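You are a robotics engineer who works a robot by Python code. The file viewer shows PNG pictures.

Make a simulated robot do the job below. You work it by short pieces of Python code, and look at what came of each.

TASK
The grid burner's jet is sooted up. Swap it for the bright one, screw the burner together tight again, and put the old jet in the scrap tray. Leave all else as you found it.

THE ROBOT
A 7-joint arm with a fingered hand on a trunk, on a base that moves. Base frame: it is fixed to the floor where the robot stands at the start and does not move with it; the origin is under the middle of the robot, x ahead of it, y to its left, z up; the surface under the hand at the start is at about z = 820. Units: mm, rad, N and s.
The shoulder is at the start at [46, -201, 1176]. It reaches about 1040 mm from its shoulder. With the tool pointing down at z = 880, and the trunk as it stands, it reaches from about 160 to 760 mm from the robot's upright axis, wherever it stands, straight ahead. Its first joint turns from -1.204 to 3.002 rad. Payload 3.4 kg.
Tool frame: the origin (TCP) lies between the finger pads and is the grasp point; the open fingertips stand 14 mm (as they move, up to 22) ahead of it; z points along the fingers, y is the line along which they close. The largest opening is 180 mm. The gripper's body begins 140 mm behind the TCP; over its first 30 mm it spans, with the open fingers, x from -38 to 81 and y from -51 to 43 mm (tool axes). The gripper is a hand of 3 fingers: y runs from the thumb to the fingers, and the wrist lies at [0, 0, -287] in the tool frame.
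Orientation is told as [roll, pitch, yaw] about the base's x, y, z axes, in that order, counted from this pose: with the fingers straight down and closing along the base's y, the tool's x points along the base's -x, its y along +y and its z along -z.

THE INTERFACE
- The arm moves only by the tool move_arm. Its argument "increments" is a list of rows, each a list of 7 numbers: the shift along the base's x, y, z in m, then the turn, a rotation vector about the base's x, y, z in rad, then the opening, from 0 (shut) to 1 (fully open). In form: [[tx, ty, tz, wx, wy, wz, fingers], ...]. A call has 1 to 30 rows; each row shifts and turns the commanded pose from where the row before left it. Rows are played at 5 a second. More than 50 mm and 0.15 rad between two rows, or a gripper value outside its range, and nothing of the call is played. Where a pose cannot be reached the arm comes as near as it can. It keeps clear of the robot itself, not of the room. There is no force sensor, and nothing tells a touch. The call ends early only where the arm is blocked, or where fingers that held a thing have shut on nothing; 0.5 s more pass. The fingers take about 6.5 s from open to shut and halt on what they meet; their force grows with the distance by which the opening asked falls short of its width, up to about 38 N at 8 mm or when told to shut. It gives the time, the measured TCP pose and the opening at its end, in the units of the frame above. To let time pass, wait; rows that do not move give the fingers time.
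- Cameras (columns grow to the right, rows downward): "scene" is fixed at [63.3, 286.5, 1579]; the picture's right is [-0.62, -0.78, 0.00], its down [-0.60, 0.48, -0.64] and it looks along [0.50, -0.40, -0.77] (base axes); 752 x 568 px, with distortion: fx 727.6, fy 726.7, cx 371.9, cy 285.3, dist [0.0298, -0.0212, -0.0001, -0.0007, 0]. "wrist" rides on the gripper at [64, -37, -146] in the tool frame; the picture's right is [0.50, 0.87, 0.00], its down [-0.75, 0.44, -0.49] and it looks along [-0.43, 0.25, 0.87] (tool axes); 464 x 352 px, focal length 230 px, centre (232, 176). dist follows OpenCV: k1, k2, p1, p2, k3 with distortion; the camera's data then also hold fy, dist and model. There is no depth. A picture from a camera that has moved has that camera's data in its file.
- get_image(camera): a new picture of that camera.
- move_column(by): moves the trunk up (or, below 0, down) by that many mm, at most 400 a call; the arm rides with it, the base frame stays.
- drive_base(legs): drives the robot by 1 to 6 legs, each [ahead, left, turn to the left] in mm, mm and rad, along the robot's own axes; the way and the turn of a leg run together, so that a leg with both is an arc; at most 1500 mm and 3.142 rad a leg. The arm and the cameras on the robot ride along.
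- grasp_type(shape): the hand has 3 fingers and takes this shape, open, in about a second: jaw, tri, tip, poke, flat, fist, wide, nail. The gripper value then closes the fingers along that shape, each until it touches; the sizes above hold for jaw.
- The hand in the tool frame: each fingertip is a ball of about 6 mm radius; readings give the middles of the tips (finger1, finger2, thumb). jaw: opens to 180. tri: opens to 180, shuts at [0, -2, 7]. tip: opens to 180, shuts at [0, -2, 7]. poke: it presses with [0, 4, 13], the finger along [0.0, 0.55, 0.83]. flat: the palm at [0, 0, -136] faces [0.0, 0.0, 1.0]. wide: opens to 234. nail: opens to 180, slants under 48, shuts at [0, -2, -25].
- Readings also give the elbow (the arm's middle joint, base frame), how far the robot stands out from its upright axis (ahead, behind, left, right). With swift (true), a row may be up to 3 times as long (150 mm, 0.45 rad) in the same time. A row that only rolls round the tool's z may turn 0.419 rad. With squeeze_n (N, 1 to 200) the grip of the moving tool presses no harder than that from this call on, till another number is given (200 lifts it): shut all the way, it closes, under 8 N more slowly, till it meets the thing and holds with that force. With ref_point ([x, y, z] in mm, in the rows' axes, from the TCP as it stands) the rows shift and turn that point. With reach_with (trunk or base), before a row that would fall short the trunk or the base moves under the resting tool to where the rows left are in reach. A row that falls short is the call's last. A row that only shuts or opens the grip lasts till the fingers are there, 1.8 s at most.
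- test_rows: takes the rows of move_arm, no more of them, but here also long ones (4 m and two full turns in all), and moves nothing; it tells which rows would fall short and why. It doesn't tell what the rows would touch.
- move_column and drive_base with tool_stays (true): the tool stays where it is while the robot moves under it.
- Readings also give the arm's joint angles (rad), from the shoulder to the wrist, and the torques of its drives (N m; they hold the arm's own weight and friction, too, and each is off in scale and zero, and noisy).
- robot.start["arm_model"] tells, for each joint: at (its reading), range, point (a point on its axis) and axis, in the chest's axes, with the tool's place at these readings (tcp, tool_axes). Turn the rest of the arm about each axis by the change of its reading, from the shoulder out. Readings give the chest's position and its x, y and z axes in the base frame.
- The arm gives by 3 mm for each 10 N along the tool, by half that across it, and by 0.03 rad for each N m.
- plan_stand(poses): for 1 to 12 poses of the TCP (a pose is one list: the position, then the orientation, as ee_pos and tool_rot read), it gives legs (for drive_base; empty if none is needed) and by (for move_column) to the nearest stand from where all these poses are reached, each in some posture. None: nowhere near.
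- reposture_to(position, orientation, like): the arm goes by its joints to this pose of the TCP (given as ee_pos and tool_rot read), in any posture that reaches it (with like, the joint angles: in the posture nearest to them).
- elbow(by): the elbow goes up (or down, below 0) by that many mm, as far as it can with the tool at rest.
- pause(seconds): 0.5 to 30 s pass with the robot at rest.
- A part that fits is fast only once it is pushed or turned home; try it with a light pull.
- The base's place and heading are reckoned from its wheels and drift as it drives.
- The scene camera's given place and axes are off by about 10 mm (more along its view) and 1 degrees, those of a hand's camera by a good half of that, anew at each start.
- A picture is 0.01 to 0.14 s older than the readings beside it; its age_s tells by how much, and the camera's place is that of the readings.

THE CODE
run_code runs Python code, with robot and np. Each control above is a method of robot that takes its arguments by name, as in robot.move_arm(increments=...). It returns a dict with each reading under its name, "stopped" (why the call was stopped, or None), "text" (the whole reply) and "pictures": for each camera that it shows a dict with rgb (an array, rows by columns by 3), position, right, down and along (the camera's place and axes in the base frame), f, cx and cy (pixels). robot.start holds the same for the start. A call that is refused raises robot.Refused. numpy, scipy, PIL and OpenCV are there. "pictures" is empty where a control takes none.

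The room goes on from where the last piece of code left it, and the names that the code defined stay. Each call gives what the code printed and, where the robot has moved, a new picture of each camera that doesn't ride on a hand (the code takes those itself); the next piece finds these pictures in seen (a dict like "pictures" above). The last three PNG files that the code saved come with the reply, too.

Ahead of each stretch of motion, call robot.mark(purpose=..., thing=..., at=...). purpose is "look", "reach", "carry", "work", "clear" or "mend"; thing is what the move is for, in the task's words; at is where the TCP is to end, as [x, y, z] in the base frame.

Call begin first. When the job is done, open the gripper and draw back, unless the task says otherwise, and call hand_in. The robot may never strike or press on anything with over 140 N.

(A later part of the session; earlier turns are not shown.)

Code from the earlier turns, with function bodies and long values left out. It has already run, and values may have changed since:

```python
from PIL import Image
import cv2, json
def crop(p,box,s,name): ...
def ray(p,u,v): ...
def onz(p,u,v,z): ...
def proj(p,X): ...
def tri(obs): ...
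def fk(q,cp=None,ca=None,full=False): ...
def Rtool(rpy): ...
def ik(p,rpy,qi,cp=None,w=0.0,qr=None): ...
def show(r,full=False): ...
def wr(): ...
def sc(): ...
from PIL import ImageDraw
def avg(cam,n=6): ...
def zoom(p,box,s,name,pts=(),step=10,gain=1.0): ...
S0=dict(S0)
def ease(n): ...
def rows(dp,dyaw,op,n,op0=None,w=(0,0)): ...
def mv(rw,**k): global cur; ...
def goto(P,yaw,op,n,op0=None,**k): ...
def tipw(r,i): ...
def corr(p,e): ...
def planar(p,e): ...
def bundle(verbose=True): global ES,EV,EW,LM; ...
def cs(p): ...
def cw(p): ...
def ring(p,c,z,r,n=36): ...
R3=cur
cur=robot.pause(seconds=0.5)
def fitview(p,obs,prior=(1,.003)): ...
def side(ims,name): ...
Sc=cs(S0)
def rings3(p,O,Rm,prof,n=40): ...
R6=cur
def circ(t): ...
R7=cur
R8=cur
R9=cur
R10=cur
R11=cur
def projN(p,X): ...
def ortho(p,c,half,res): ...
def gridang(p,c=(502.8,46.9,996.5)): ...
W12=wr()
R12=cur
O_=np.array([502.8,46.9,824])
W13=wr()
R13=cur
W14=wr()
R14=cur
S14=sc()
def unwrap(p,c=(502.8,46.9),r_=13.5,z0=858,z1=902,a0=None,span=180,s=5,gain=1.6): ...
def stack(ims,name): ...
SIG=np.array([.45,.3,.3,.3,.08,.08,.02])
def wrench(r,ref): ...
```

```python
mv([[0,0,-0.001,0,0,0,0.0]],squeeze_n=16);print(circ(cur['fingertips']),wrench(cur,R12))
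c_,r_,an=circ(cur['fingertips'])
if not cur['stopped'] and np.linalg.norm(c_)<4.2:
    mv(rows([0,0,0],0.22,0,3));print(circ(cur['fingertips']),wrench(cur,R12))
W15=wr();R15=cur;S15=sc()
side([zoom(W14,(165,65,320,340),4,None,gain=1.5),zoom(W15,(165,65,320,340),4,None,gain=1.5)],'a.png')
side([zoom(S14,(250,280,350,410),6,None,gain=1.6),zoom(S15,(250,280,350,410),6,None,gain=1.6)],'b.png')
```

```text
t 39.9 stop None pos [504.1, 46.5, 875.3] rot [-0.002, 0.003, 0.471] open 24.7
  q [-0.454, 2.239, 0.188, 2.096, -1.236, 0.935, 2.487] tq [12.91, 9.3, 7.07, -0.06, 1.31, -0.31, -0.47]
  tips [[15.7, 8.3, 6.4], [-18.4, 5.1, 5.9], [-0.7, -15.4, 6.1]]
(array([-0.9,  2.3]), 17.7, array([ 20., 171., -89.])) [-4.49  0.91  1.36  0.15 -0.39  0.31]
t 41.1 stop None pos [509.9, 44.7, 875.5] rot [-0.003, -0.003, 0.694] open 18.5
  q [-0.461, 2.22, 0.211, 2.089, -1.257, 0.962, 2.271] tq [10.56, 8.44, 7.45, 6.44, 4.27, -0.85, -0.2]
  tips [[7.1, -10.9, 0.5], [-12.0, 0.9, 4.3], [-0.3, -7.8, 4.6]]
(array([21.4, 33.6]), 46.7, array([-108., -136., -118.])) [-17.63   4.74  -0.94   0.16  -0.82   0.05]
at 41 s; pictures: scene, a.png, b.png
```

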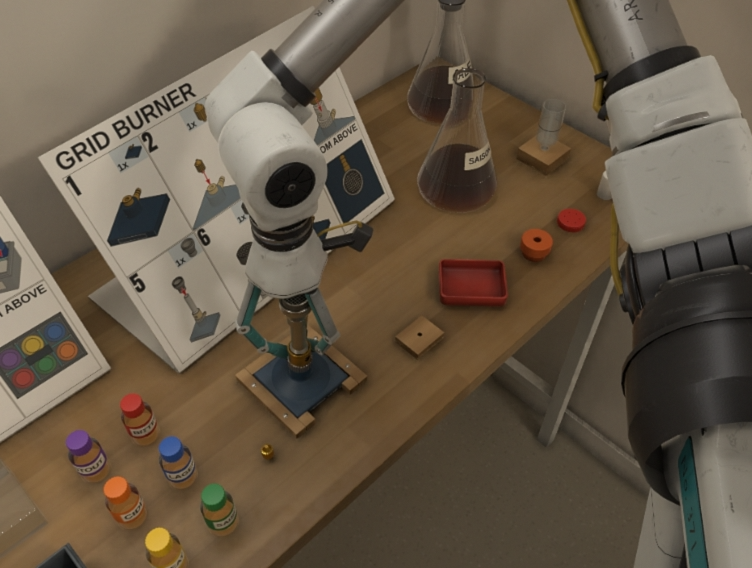

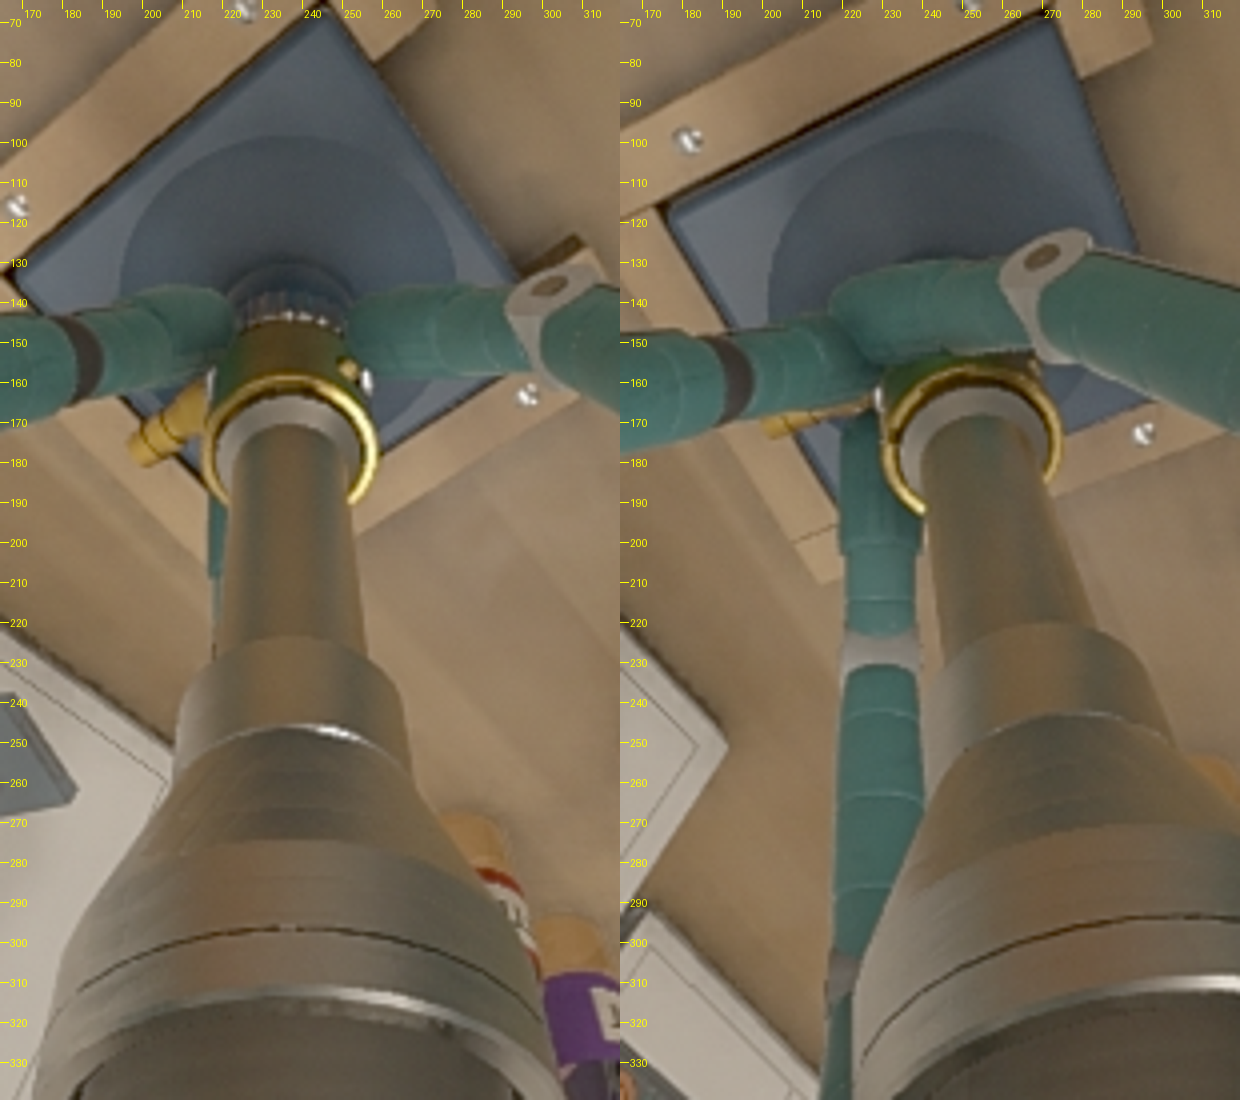

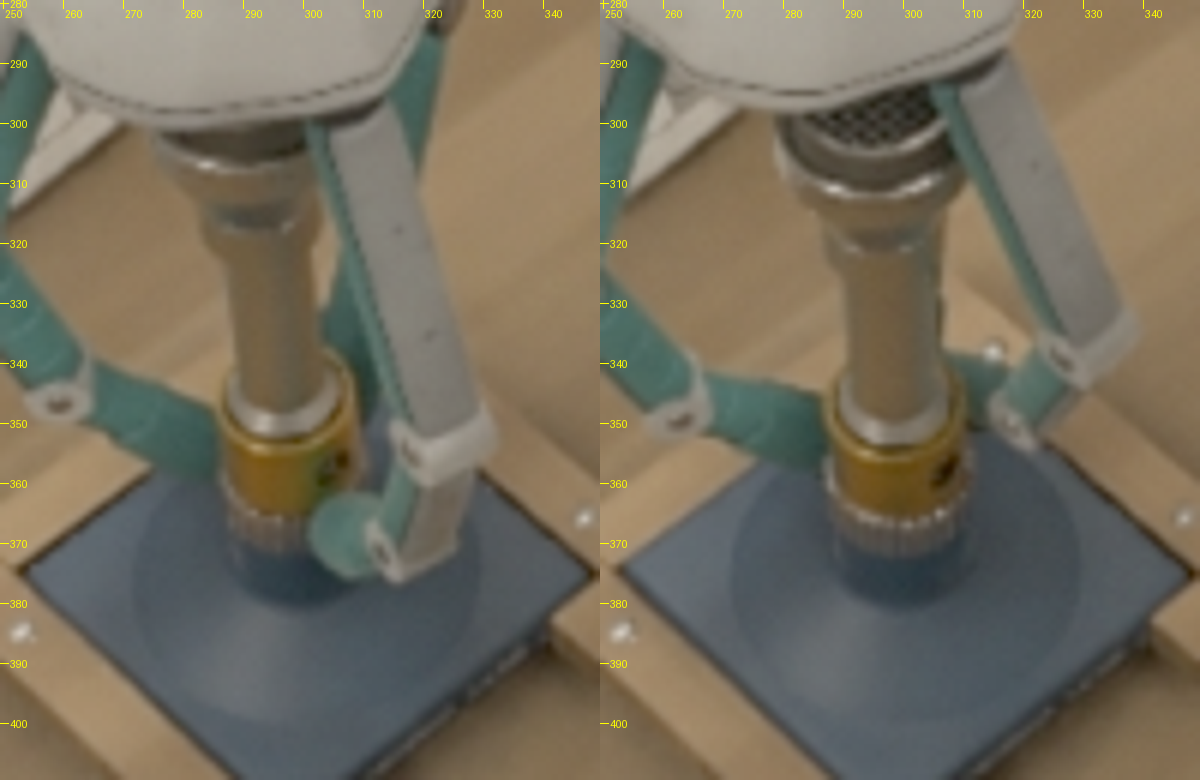

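```python
robot.mark(purpose='mend',thing='knurled ring of the barrel',at=[502.8,47,876])
mv([[0,0,0,0,0,0,40/180]])
cur=robot.grasp_type(shape='tri');show(cur)
W16=wr();R16=cur;S16=sc()
side([zoom(S0,(245,270,360,425),6,None,gain=1.6),zoom(S16,(245,270,360,425),6,None,gain=1.6)],'b.png')
zoom(W16,(0,0,464,352),2.5,'a.png',step=20,gain=1.3)
```

```text
t 42.7 stop None pos [503.0, 46.4, 875.8] rot [0.004, 0.004, 0.697] open 39.4
  q [-0.466, 2.215, 0.209, 2.093, -1.25, 0.958, 2.265] tq [14.0, 9.49, 6.04, -2.03, 0.66, 0.02, -0.24]
  tips [[23.0, 14.1, 6.8], [-23.3, 13.9, 6.6], [-0.2, -25.7, 8.3]]
t 43.6 stop None pos [503.3, 46.3, 875.8] rot [0.004, 0.002, 0.697] open 178.0
  q [-0.466, 2.213, 0.209, 2.093, -1.25, 0.958, 2.265] tq [13.17, 9.91, 6.58, -1.47, 0.66, 0.0, -0.18]
  tips [[82.8, 47.1, 6.8], [-83.2, 48.3, 8.5], [0.7, -95.7, 7.2]]
at 44 s; pictures: scene, b.png, a.png
```

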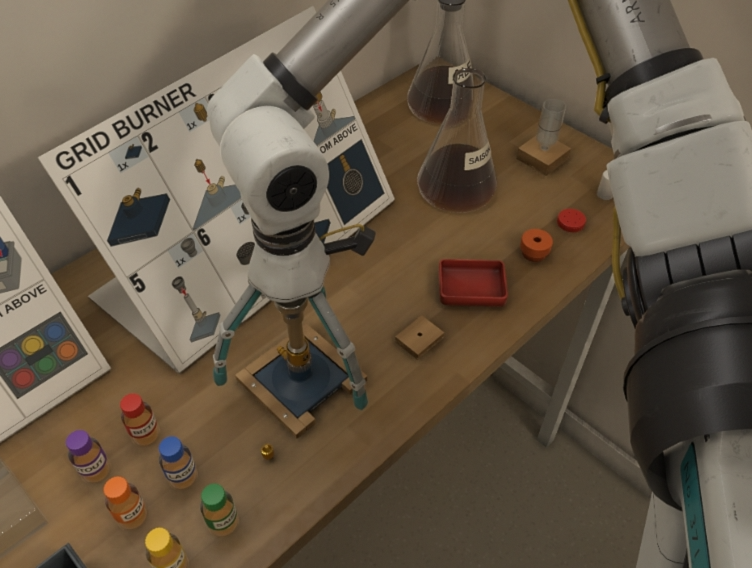

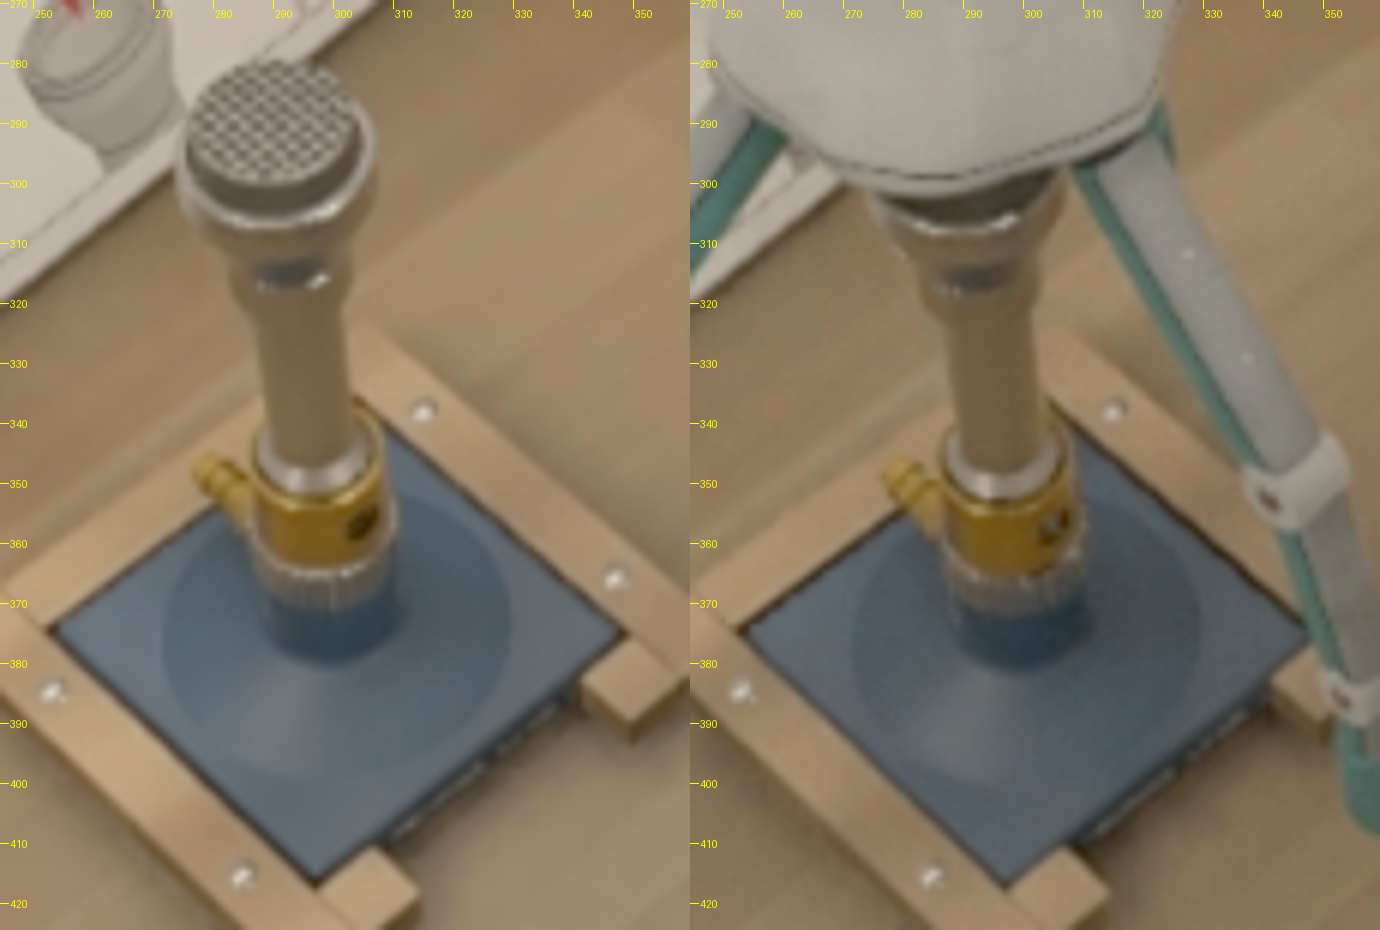

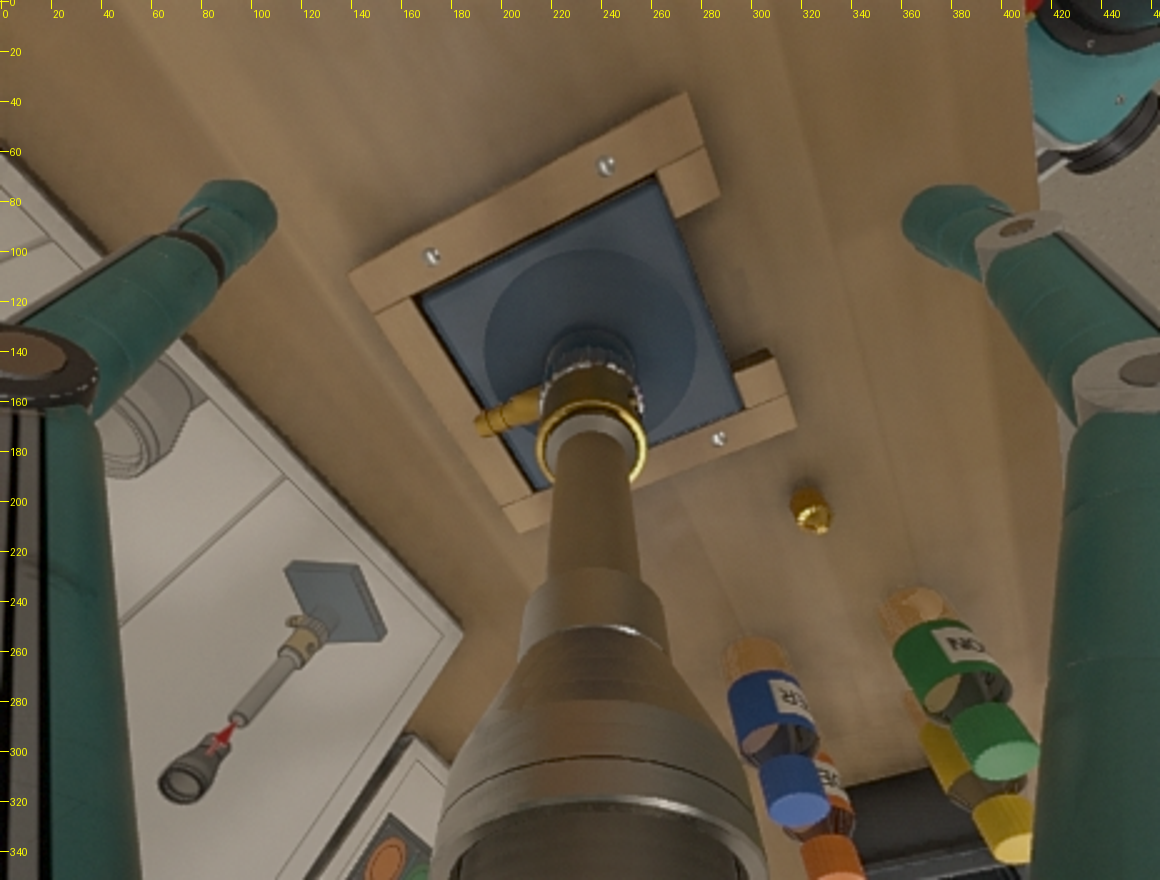

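```python
BX=np.array([502.5,47.1])
robot.mark(purpose='reach',thing='knurled ring of the barrel',at=[502.4,49.4,876])
mv(rows(np.array([502.4,49.2,876])-cur['ee_pos'],0.03-cur['tool_rot'][2],38,22,w=(-0.002,-0.002)),squeeze_n=11)
W17=wr();R17=cur
mv([[0,0,0,0,0,0,0.0]]);print(circ(cur['fingertips']),wrench(cur,R17))
W18=wr();R18=cur
side([zoom(W17,(165,65,320,340),4,None,gain=1.5),zoom(W18,(165,65,320,340),4,None,gain=1.5)],'a.png')
```

```text
t 48.4 stop None pos [501.8, 48.7, 874.8] rot [-0.004, 0.003, 0.036] open 38.4
  q [-0.443, 2.304, 0.138, 2.098, -1.183, 0.873, 2.897] tq [13.29, 9.81, 5.55, -2.34, 0.7, 0.08, -0.16]
  tips [[22.5, 13.3, 7.3], [-21.7, 13.2, 6.6], [0.4, -24.8, 6.9]]
t 50.0 stop None pos [502.1, 48.2, 874.3] rot [-0.003, 0.002, 0.035] open 24.9
  q [-0.443, 2.304, 0.138, 2.098, -1.183, 0.873, 2.899] tq [14.11, 9.83, 6.36, -2.0, 0.82, -0.29, -0.19]
  tips [[15.2, 8.7, 6.5], [-15.9, 9.2, 7.3], [-0.3, -17.8, 7.9]]
(array([-0.5,  0.1]), 17.9, array([ 29., 149., -89.])) [-0.92  0.97  0.99  0.1  -0.23  0.03]
at 50 s; pictures: scene, a.png
```

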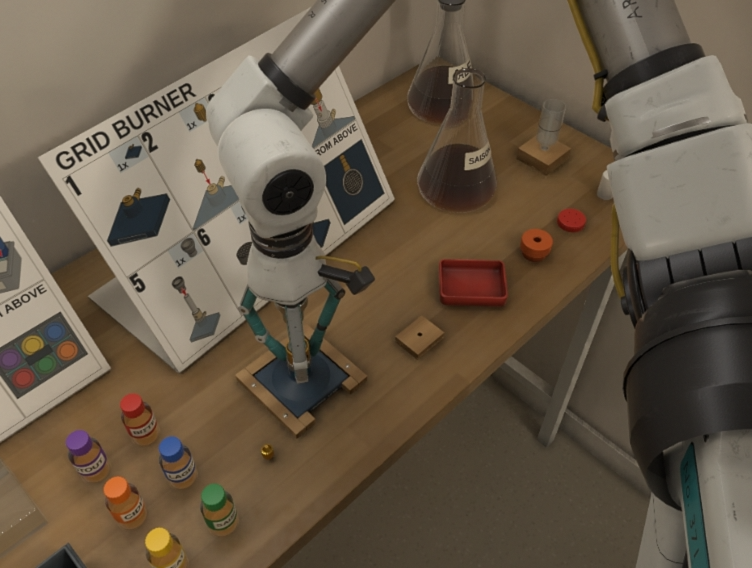

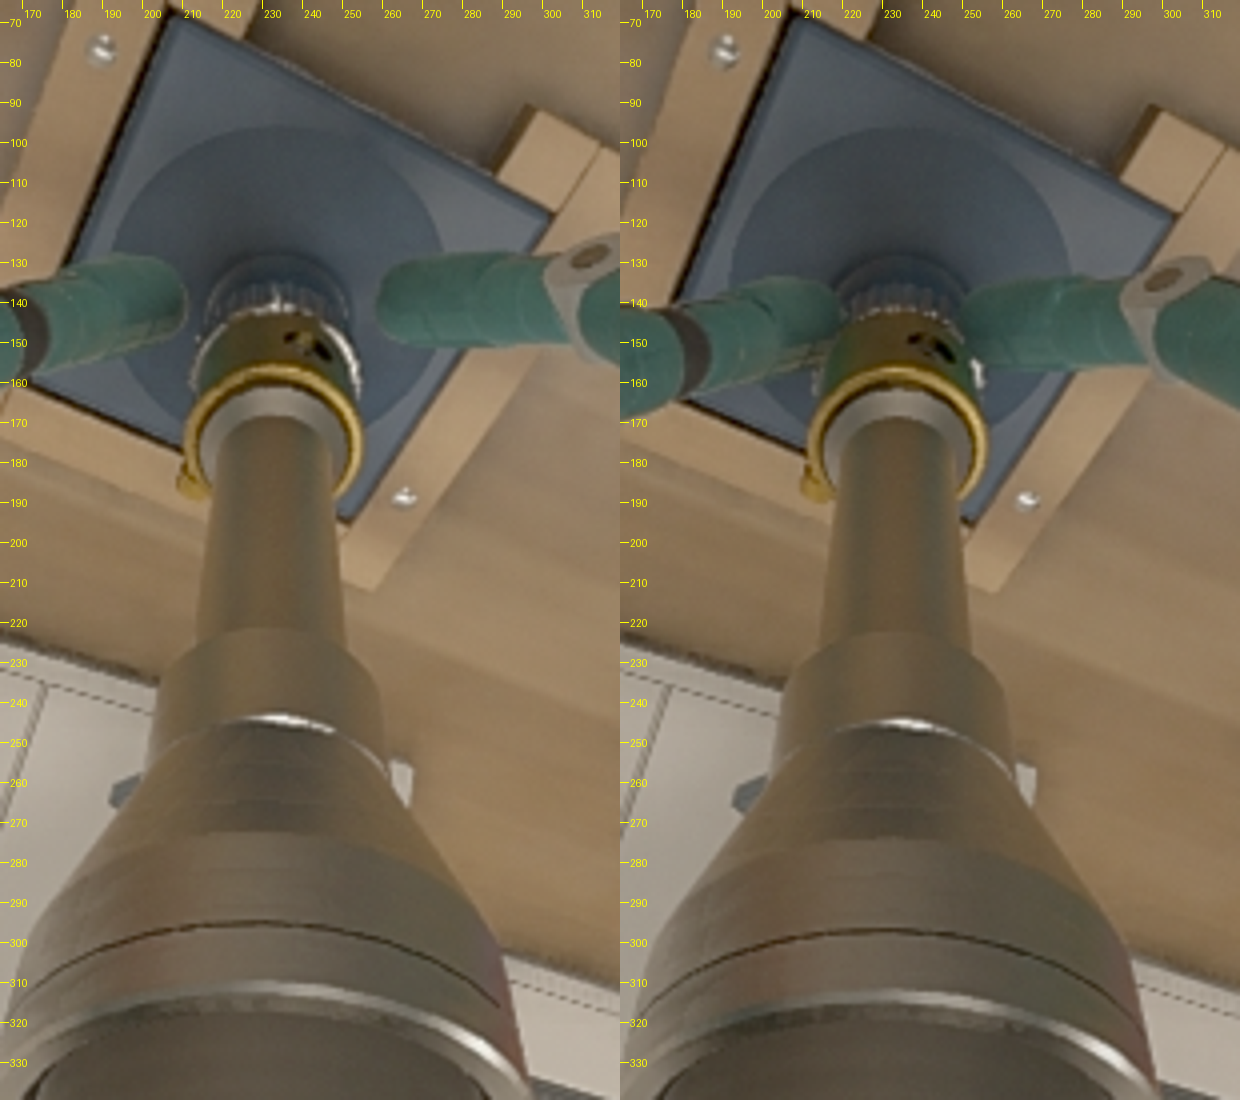

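```python
def stable():
    c_,r_,an=circ(cur['fingertips']);g=np.diff(np.r_[an[2],an[0],an[1]%360,an[2]+360])
    print('   circ',c_,r_,an,'gaps',g,'wrench',wrench(cur,REF))
    return (not cur['stopped']) and np.linalg.norm(c_)<4.5 and g.max()<150
REF=R17
robot.mark(purpose='work',thing='burner barrel',at=[502.2,48.3,875])
mv([[0,0,0,0,0,0,0.0]],squeeze_n=16)
if stable():
    mv(rows([0,0,0],0.3,0,3),ref_point=[0.3,-1.6,0]);stable()
W19=wr();R19=cur;S19=sc()
side([zoom(W18,(165,65,320,240),5,None,gain=1.5),zoom(W19,(165,65,320,240),5,None,gain=1.5)],'a.png')
zoom(S19,(250,320,350,410),8,'b.png',gain=1.6,pts=[proj(Sc,tipw(cur,i)) for i in range(3)])
```

```text
t 50.8 stop None pos [502.5, 48.2, 874.0] rot [-0.003, 0.002, 0.035] open 24.6
  q [-0.443, 2.306, 0.138, 2.098, -1.183, 0.873, 2.899] tq [13.87, 9.69, 6.61, -1.91, 0.76, -0.43, -0.23]
  tips [[15.2, 8.7, 6.5], [-15.9, 9.2, 7.3], [-0.8, -18.1, 7.4]]
   circ [-0.5 -0.1] 18.0 [ 29. 149. -91.] gaps [120. 120. 120.] wrench [-1.04  1.5   0.26  0.09 -0.3   0.07]
t 52.1 stop None pos [503.4, 47.2, 873.6] rot [0.001, -0.002, 0.327] open 24.7
  q [-0.452, 2.271, 0.169, 2.098, -1.218, 0.904, 2.628] tq [13.56, 9.61, 7.63, -0.56, 1.46, -0.53, -0.41]
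  tips [[12.6, 11.5, 6.7], [-17.1, 4.6, 7.5], [-0.1, -18.1, 7.6]]
   circ [-0.3 -0.5] 17.6 [ 43. 163. -89.] gaps [132. 120. 108.] wrench [-3.83  2.83  1.64 -0.01 -0.23  0.25]
at 52 s; pictures: scene, a.png, b.png
```

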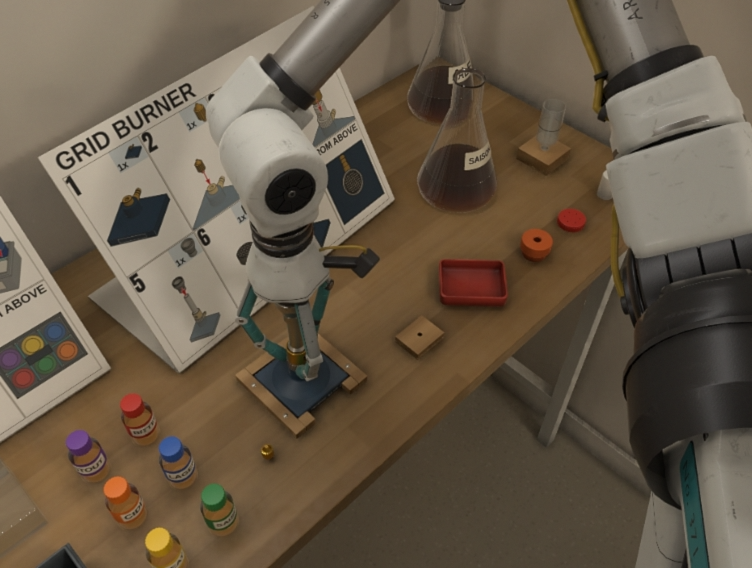

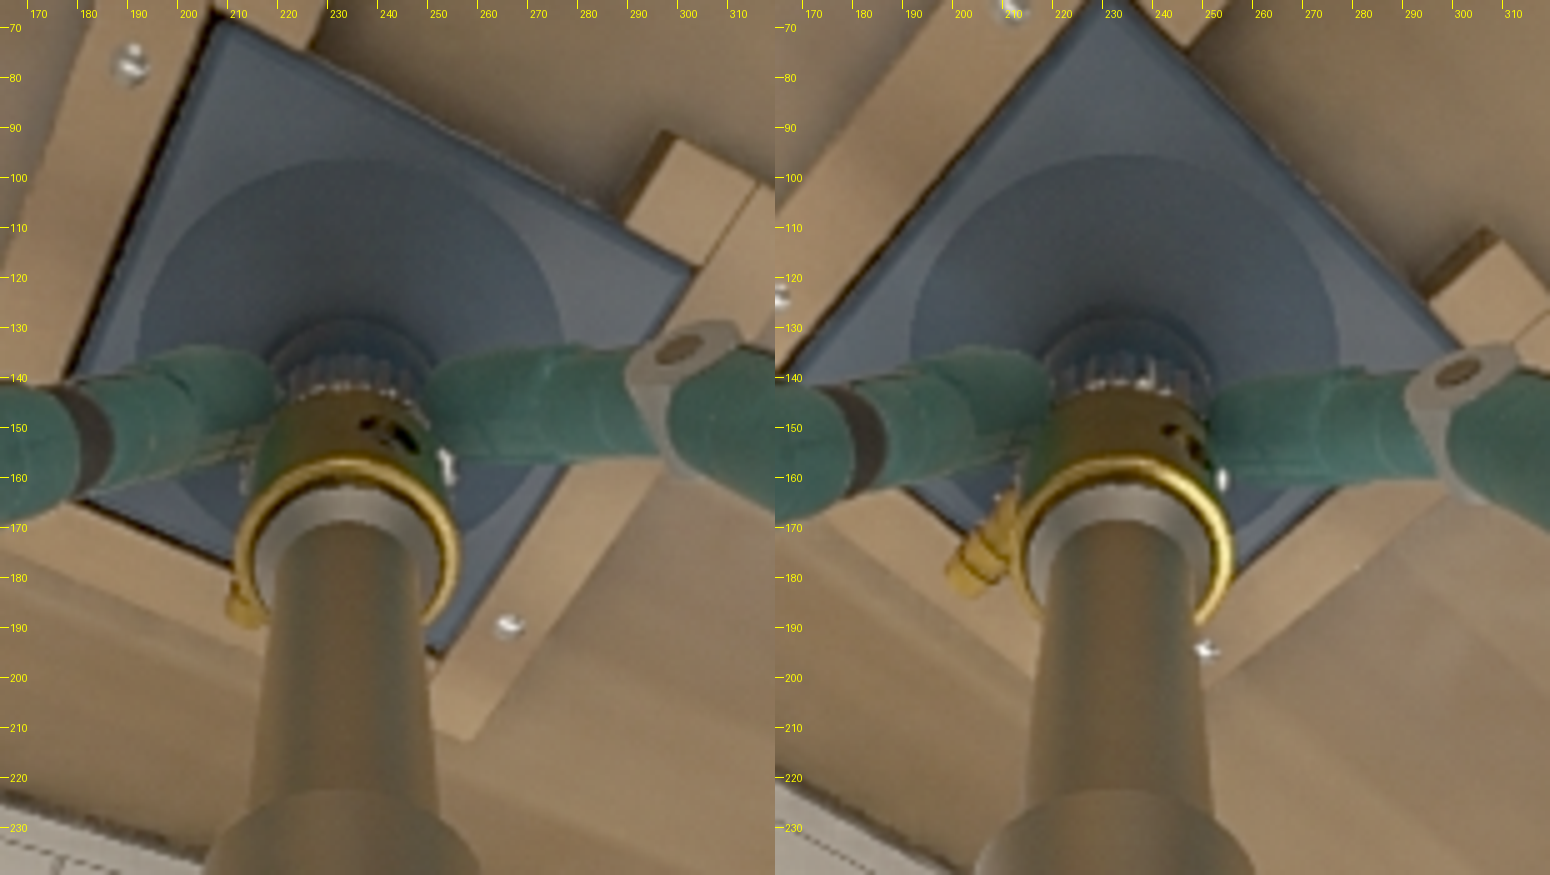

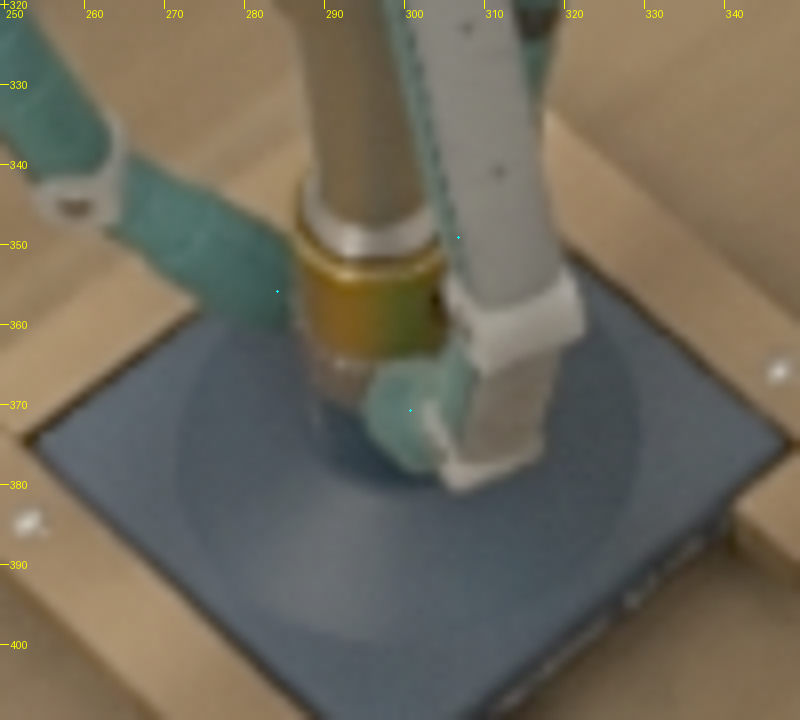

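```python
def refp(): 
    return [float(BX[0]-cur['ee_pos'][0]),float(BX[1]-cur['ee_pos'][1]),0]
def toolv(x,y): 
    v=Rtool(cur['tool_rot'])@np.array([x,y,0.]);return [float(v[0]),float(v[1]),0.0]
mv(rows([0,0,0],0.18,0,2),ref_point=toolv(-0.3,-1.6));stable()
W20=wr();R20=cur;S20=sc()
side([zoom(W19,(165,65,320,240),5,None,gain=1.5),zoom(W20,(165,65,320,240),5,None,gain=1.5)],'a.png')
zoom(S20,(250,320,350,410),8,'b.png',gain=1.6,pts=[proj(Sc,tipw(cur,i)) for i in range(3)])
```

```text
t 53.1 stop None pos [501.8, 48.8, 875.4] rot [0.001, -0.001, 0.505] open 25.2
  q [-0.457, 2.251, 0.188, 2.1, -1.232, 0.925, 2.459] tq [13.47, 9.11, 7.64, -0.76, 1.07, -0.2, -0.49]
  tips [[14.8, 7.2, 6.1], [-16.4, 7.9, 7.4], [0.7, -17.5, 7.1]]
   circ [-1.  -0.2] 17.4 [ 25. 152. -84.] gaps [109. 127. 124.] wrench [-3.05  1.04  2.09  0.14 -0.29  0.33]
at 53 s; pictures: scene, a.png, b.png
```

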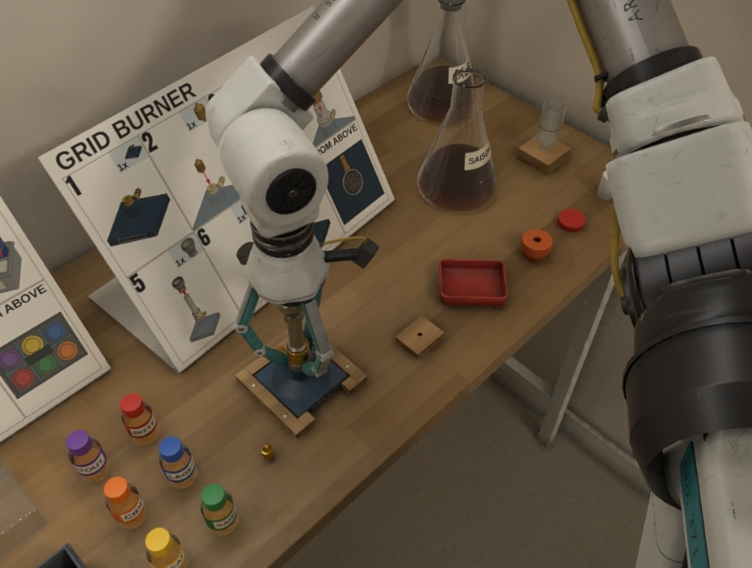

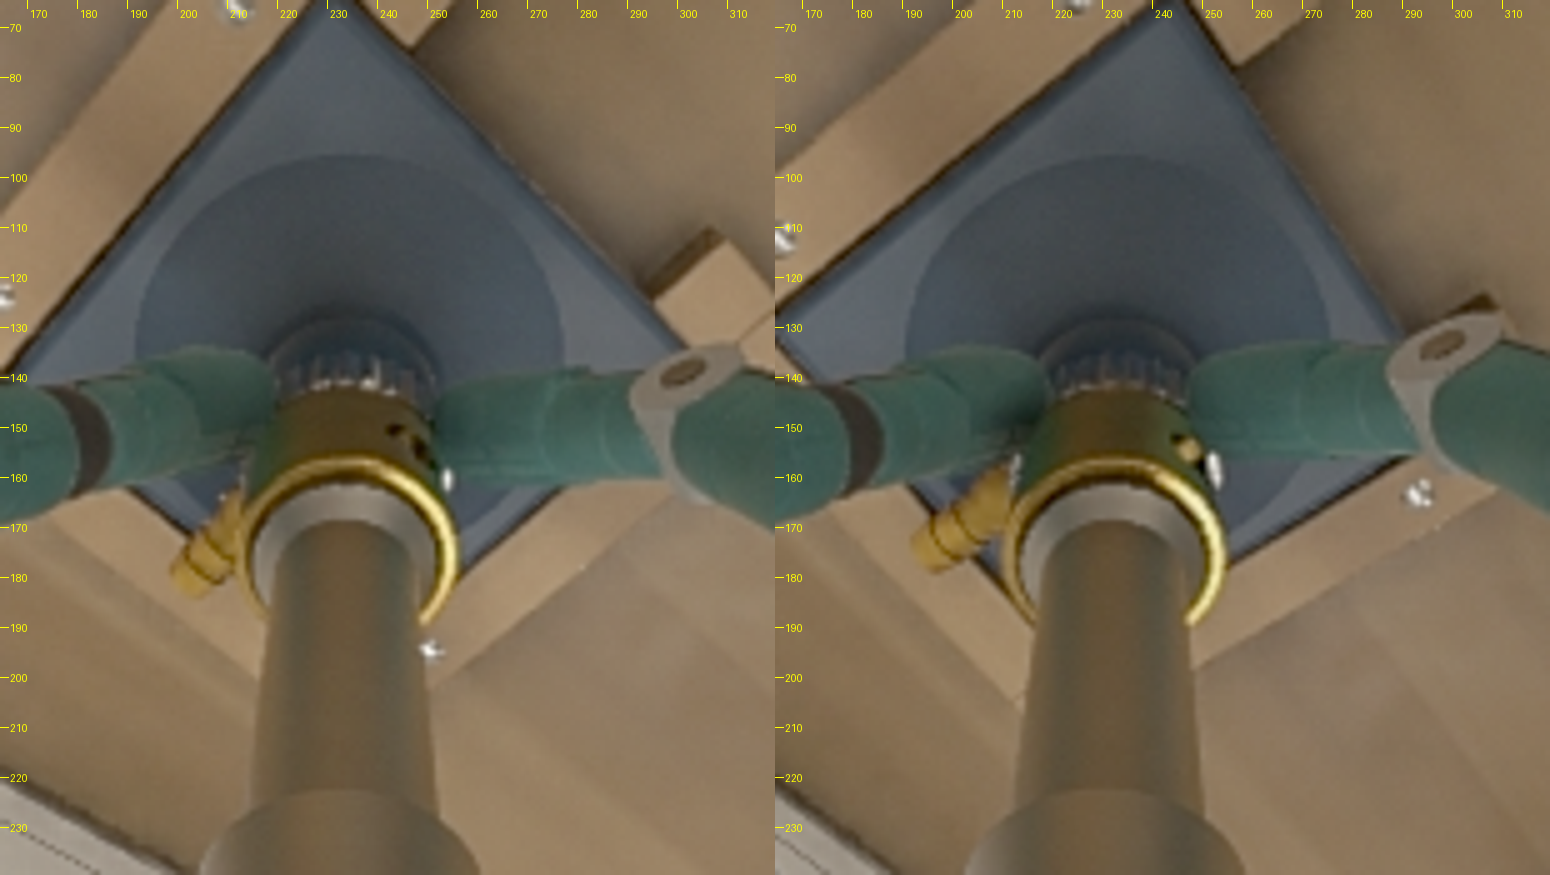

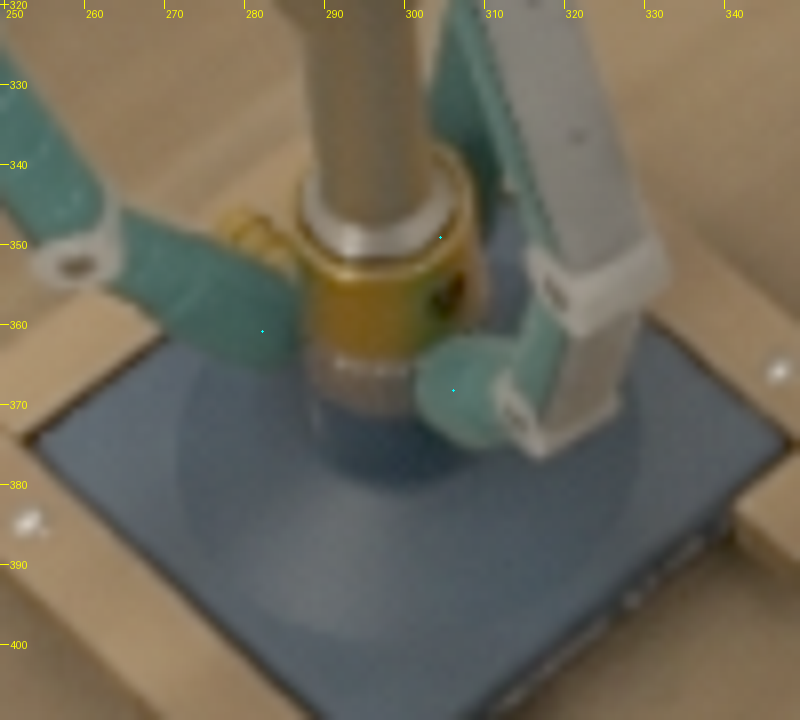

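```python
mv([[0,0,0,0,0,0,0.0]],squeeze_n=23)
if stable():
    mv(rows([0,0,0],0.2,0,2),ref_point=toolv(-0.3,-1.6));stable()
W21=wr();R21=cur;S21=sc()
side([zoom(W20,(165,65,320,240),5,None,gain=1.5),zoom(W21,(165,65,320,240),5,None,gain=1.5)],'a.png')
stack([unwrap(p,a0=110) for p in (cs(S0),cs(S20),cs(S21))],'b.png')
```

```text
t 53.7 stop None pos [501.9, 48.6, 875.3] rot [-0.001, 0.0, 0.506] open 25.2
  q [-0.457, 2.251, 0.188, 2.1, -1.234, 0.925, 2.459] tq [13.96, 9.6, 7.33, -0.65, 1.23, -0.35, -0.43]
  tips [[14.4, 6.9, 5.5], [-16.4, 7.9, 7.4], [0.7, -17.5, 7.1]]
   circ [-1.3 -0.4] 17.3 [ 25. 151. -84.] gaps [109. 126. 125.] wrench [-3.41  1.57  2.17  0.11 -0.32  0.27]
t 54.7 stop None pos [502.0, 48.4, 875.3] rot [-0.003, -0.002, 0.702] open 25.5
  q [-0.464, 2.232, 0.209, 2.1, -1.25, 0.944, 2.274] tq [14.15, 9.59, 7.09, -0.49, 1.49, -0.13, -0.37]
  tips [[15.0, 7.1, 5.1], [-14.9, 7.5, 7.1], [0.7, -17.5, 7.1]]
   circ [-0.1 -0.6] 16.9 [ 27. 151. -87.] gaps [114. 124. 122.] wrench [-3.81  0.77  3.34  0.15 -0.2   0.21]
at 55 s; pictures: scene, a.png, b.png
```

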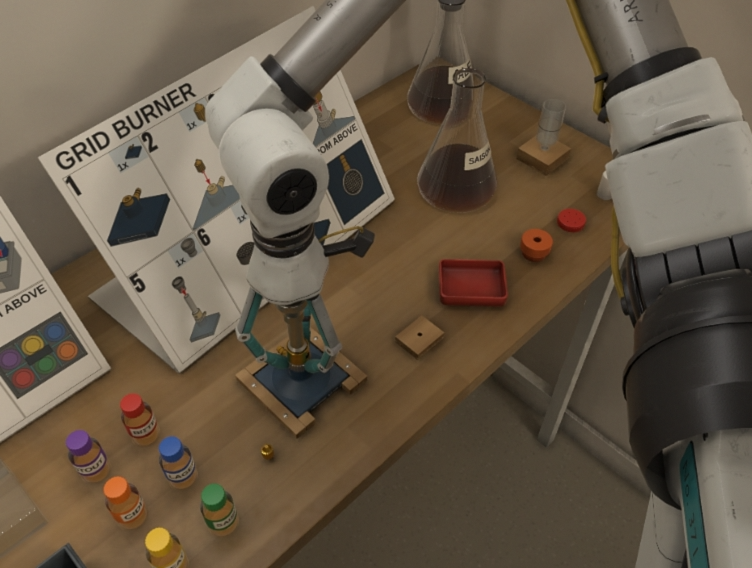

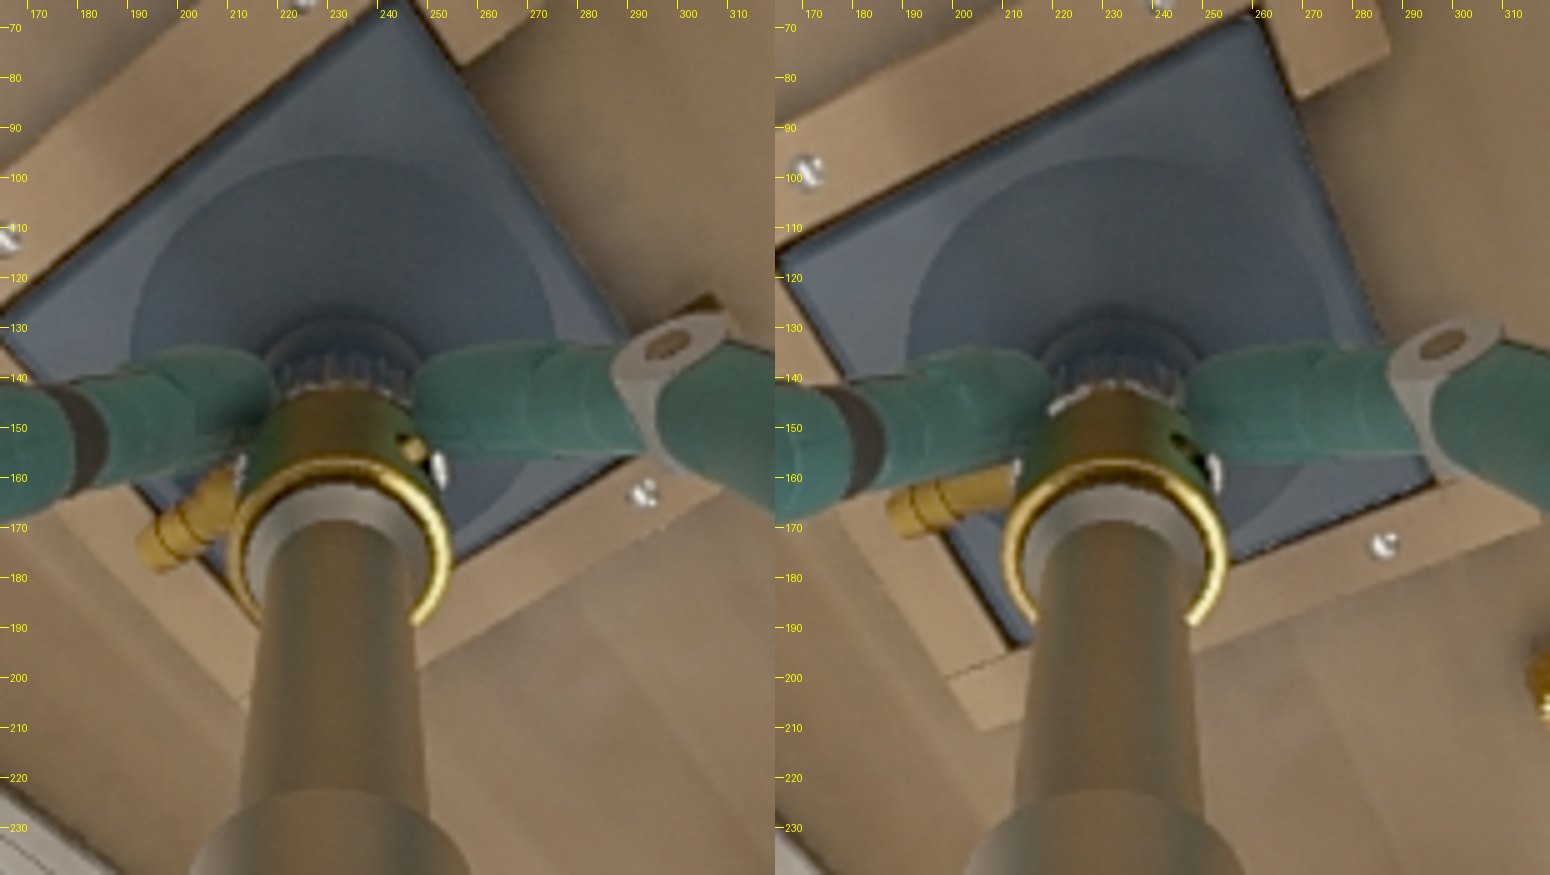

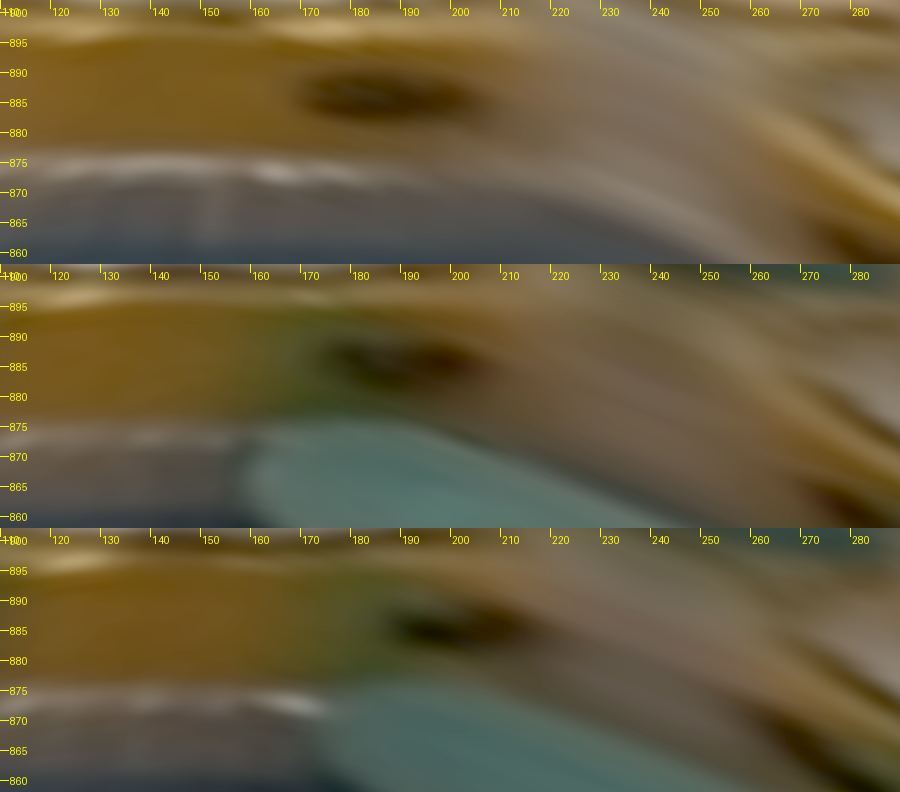

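```python
mv(rows([0,0,0.2],0.8,0,5),ref_point=toolv(-0.3,-1.6),squeeze_n=15);stable()
W22=wr();R22=cur;S22=sc()
side([zoom(W21,(165,65,320,340),4,None,gain=1.5),zoom(W22,(165,65,320,340),4,None,gain=1.5)],'a.png')
zoom(S22,(250,320,350,410),8,'b.png',gain=1.6,pts=[proj(Sc,tipw(cur,i)) for i in range(3)])
```

```text
t 56.3 stop None pos [502.1, 47.9, 876.0] rot [-0.001, -0.006, 1.507] open 25.1
  q [-0.504, 2.15, 0.297, 2.098, -1.311, 1.026, 1.497] tq [12.34, 9.29, 7.55, -0.22, 1.42, -0.36, -0.25]
  tips [[15.0, 7.1, 5.1], [-14.9, 7.5, 7.1], [-0.2, -18.3, 7.9]]
   circ [-0.1 -1.1] 17.2 [ 29. 150. -90.] gaps [119. 121. 120.] wrench [-4.39  2.19  0.62 -0.03 -0.45  0.09]
at 56 s; pictures: scene, a.png, b.png
```

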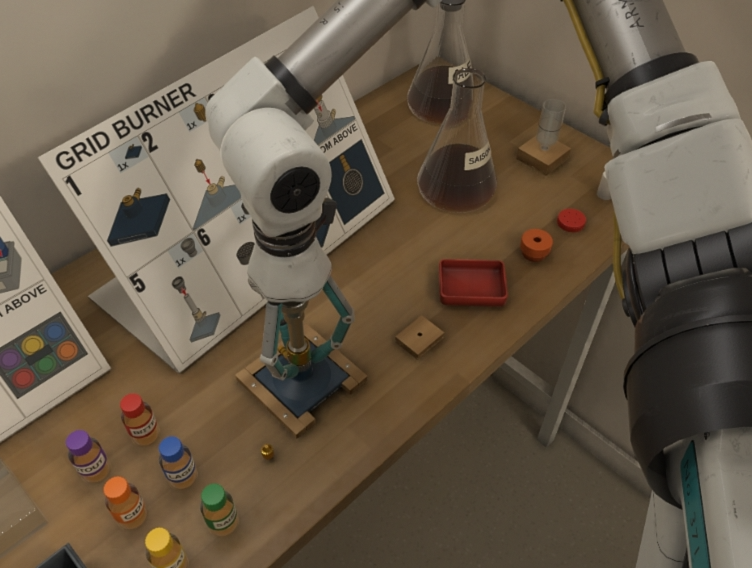

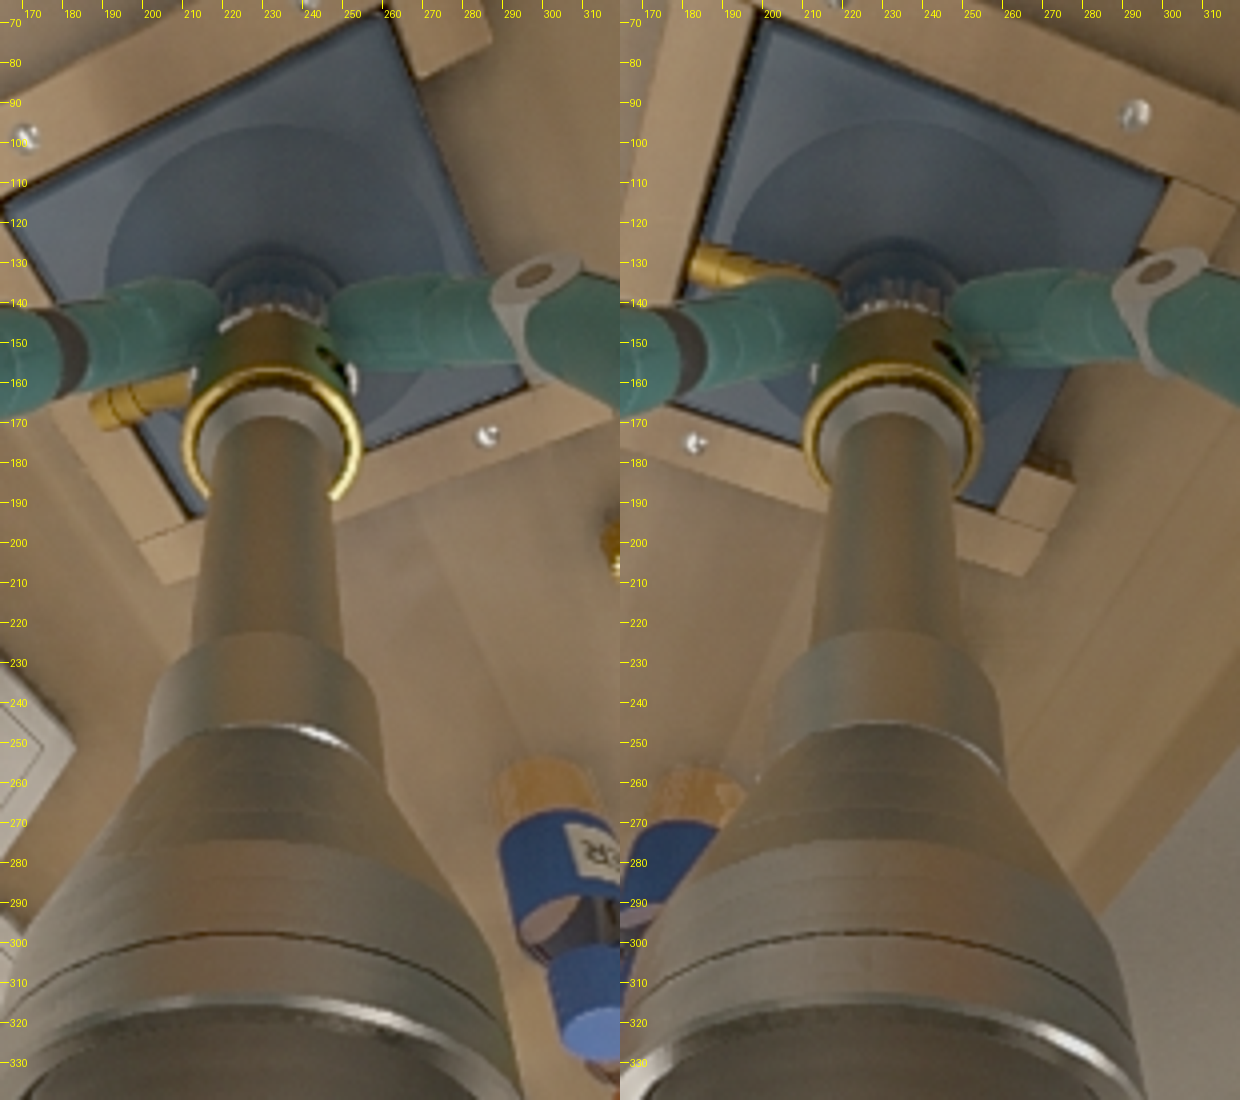

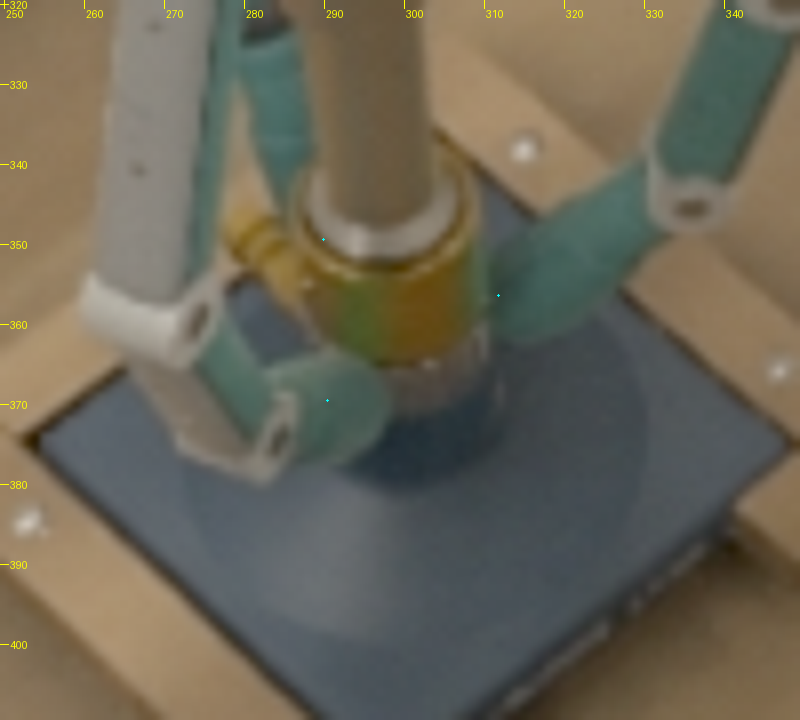

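```python
rw=rows([0,0,1.3],4.3,0,18)
for i in range(3): rw[i][0]+=0.001/3; rw[i][1]-=0.0004/3
mv(rw,ref_point=toolv(-0.2,-1.5),squeeze_n=11);stable()
W23=wr();R23=cur;S23=sc()
side([zoom(W22,(165,65,320,340),4,None,gain=1.5),zoom(W23,(165,65,320,340),4,None,gain=1.5)],'a.png')
side([zoom(S0,(250,320,350,420),7,None,gain=1.6),zoom(S23,(250,320,350,420),7,None,gain=1.6,pts=[proj(Sc,tipw(cur,i)) for i in range(3)])],'b.png')
```

```text
t 60.4 stop None pos [503.9, 47.6, 877.0] rot [-0.003, 0.004, -0.472] open 25.1
  q [-0.679, 1.997, 0.572, 2.079, -1.412, 1.225, -2.772] tq [13.78, 9.92, 9.12, -1.05, 0.83, -0.54, -0.26]
  tips [[15.0, 8.9, 7.1], [-16.6, 8.4, 7.4], [-0.2, -18.3, 7.9]]
   circ [-0.7 -0.2] 18.1 [ 30. 152. -89.] gaps [119. 122. 119.] wrench [-2.42  1.79  4.3   0.15 -0.81  0.11]
at 60 s; pictures: scene, a.png, b.png
```

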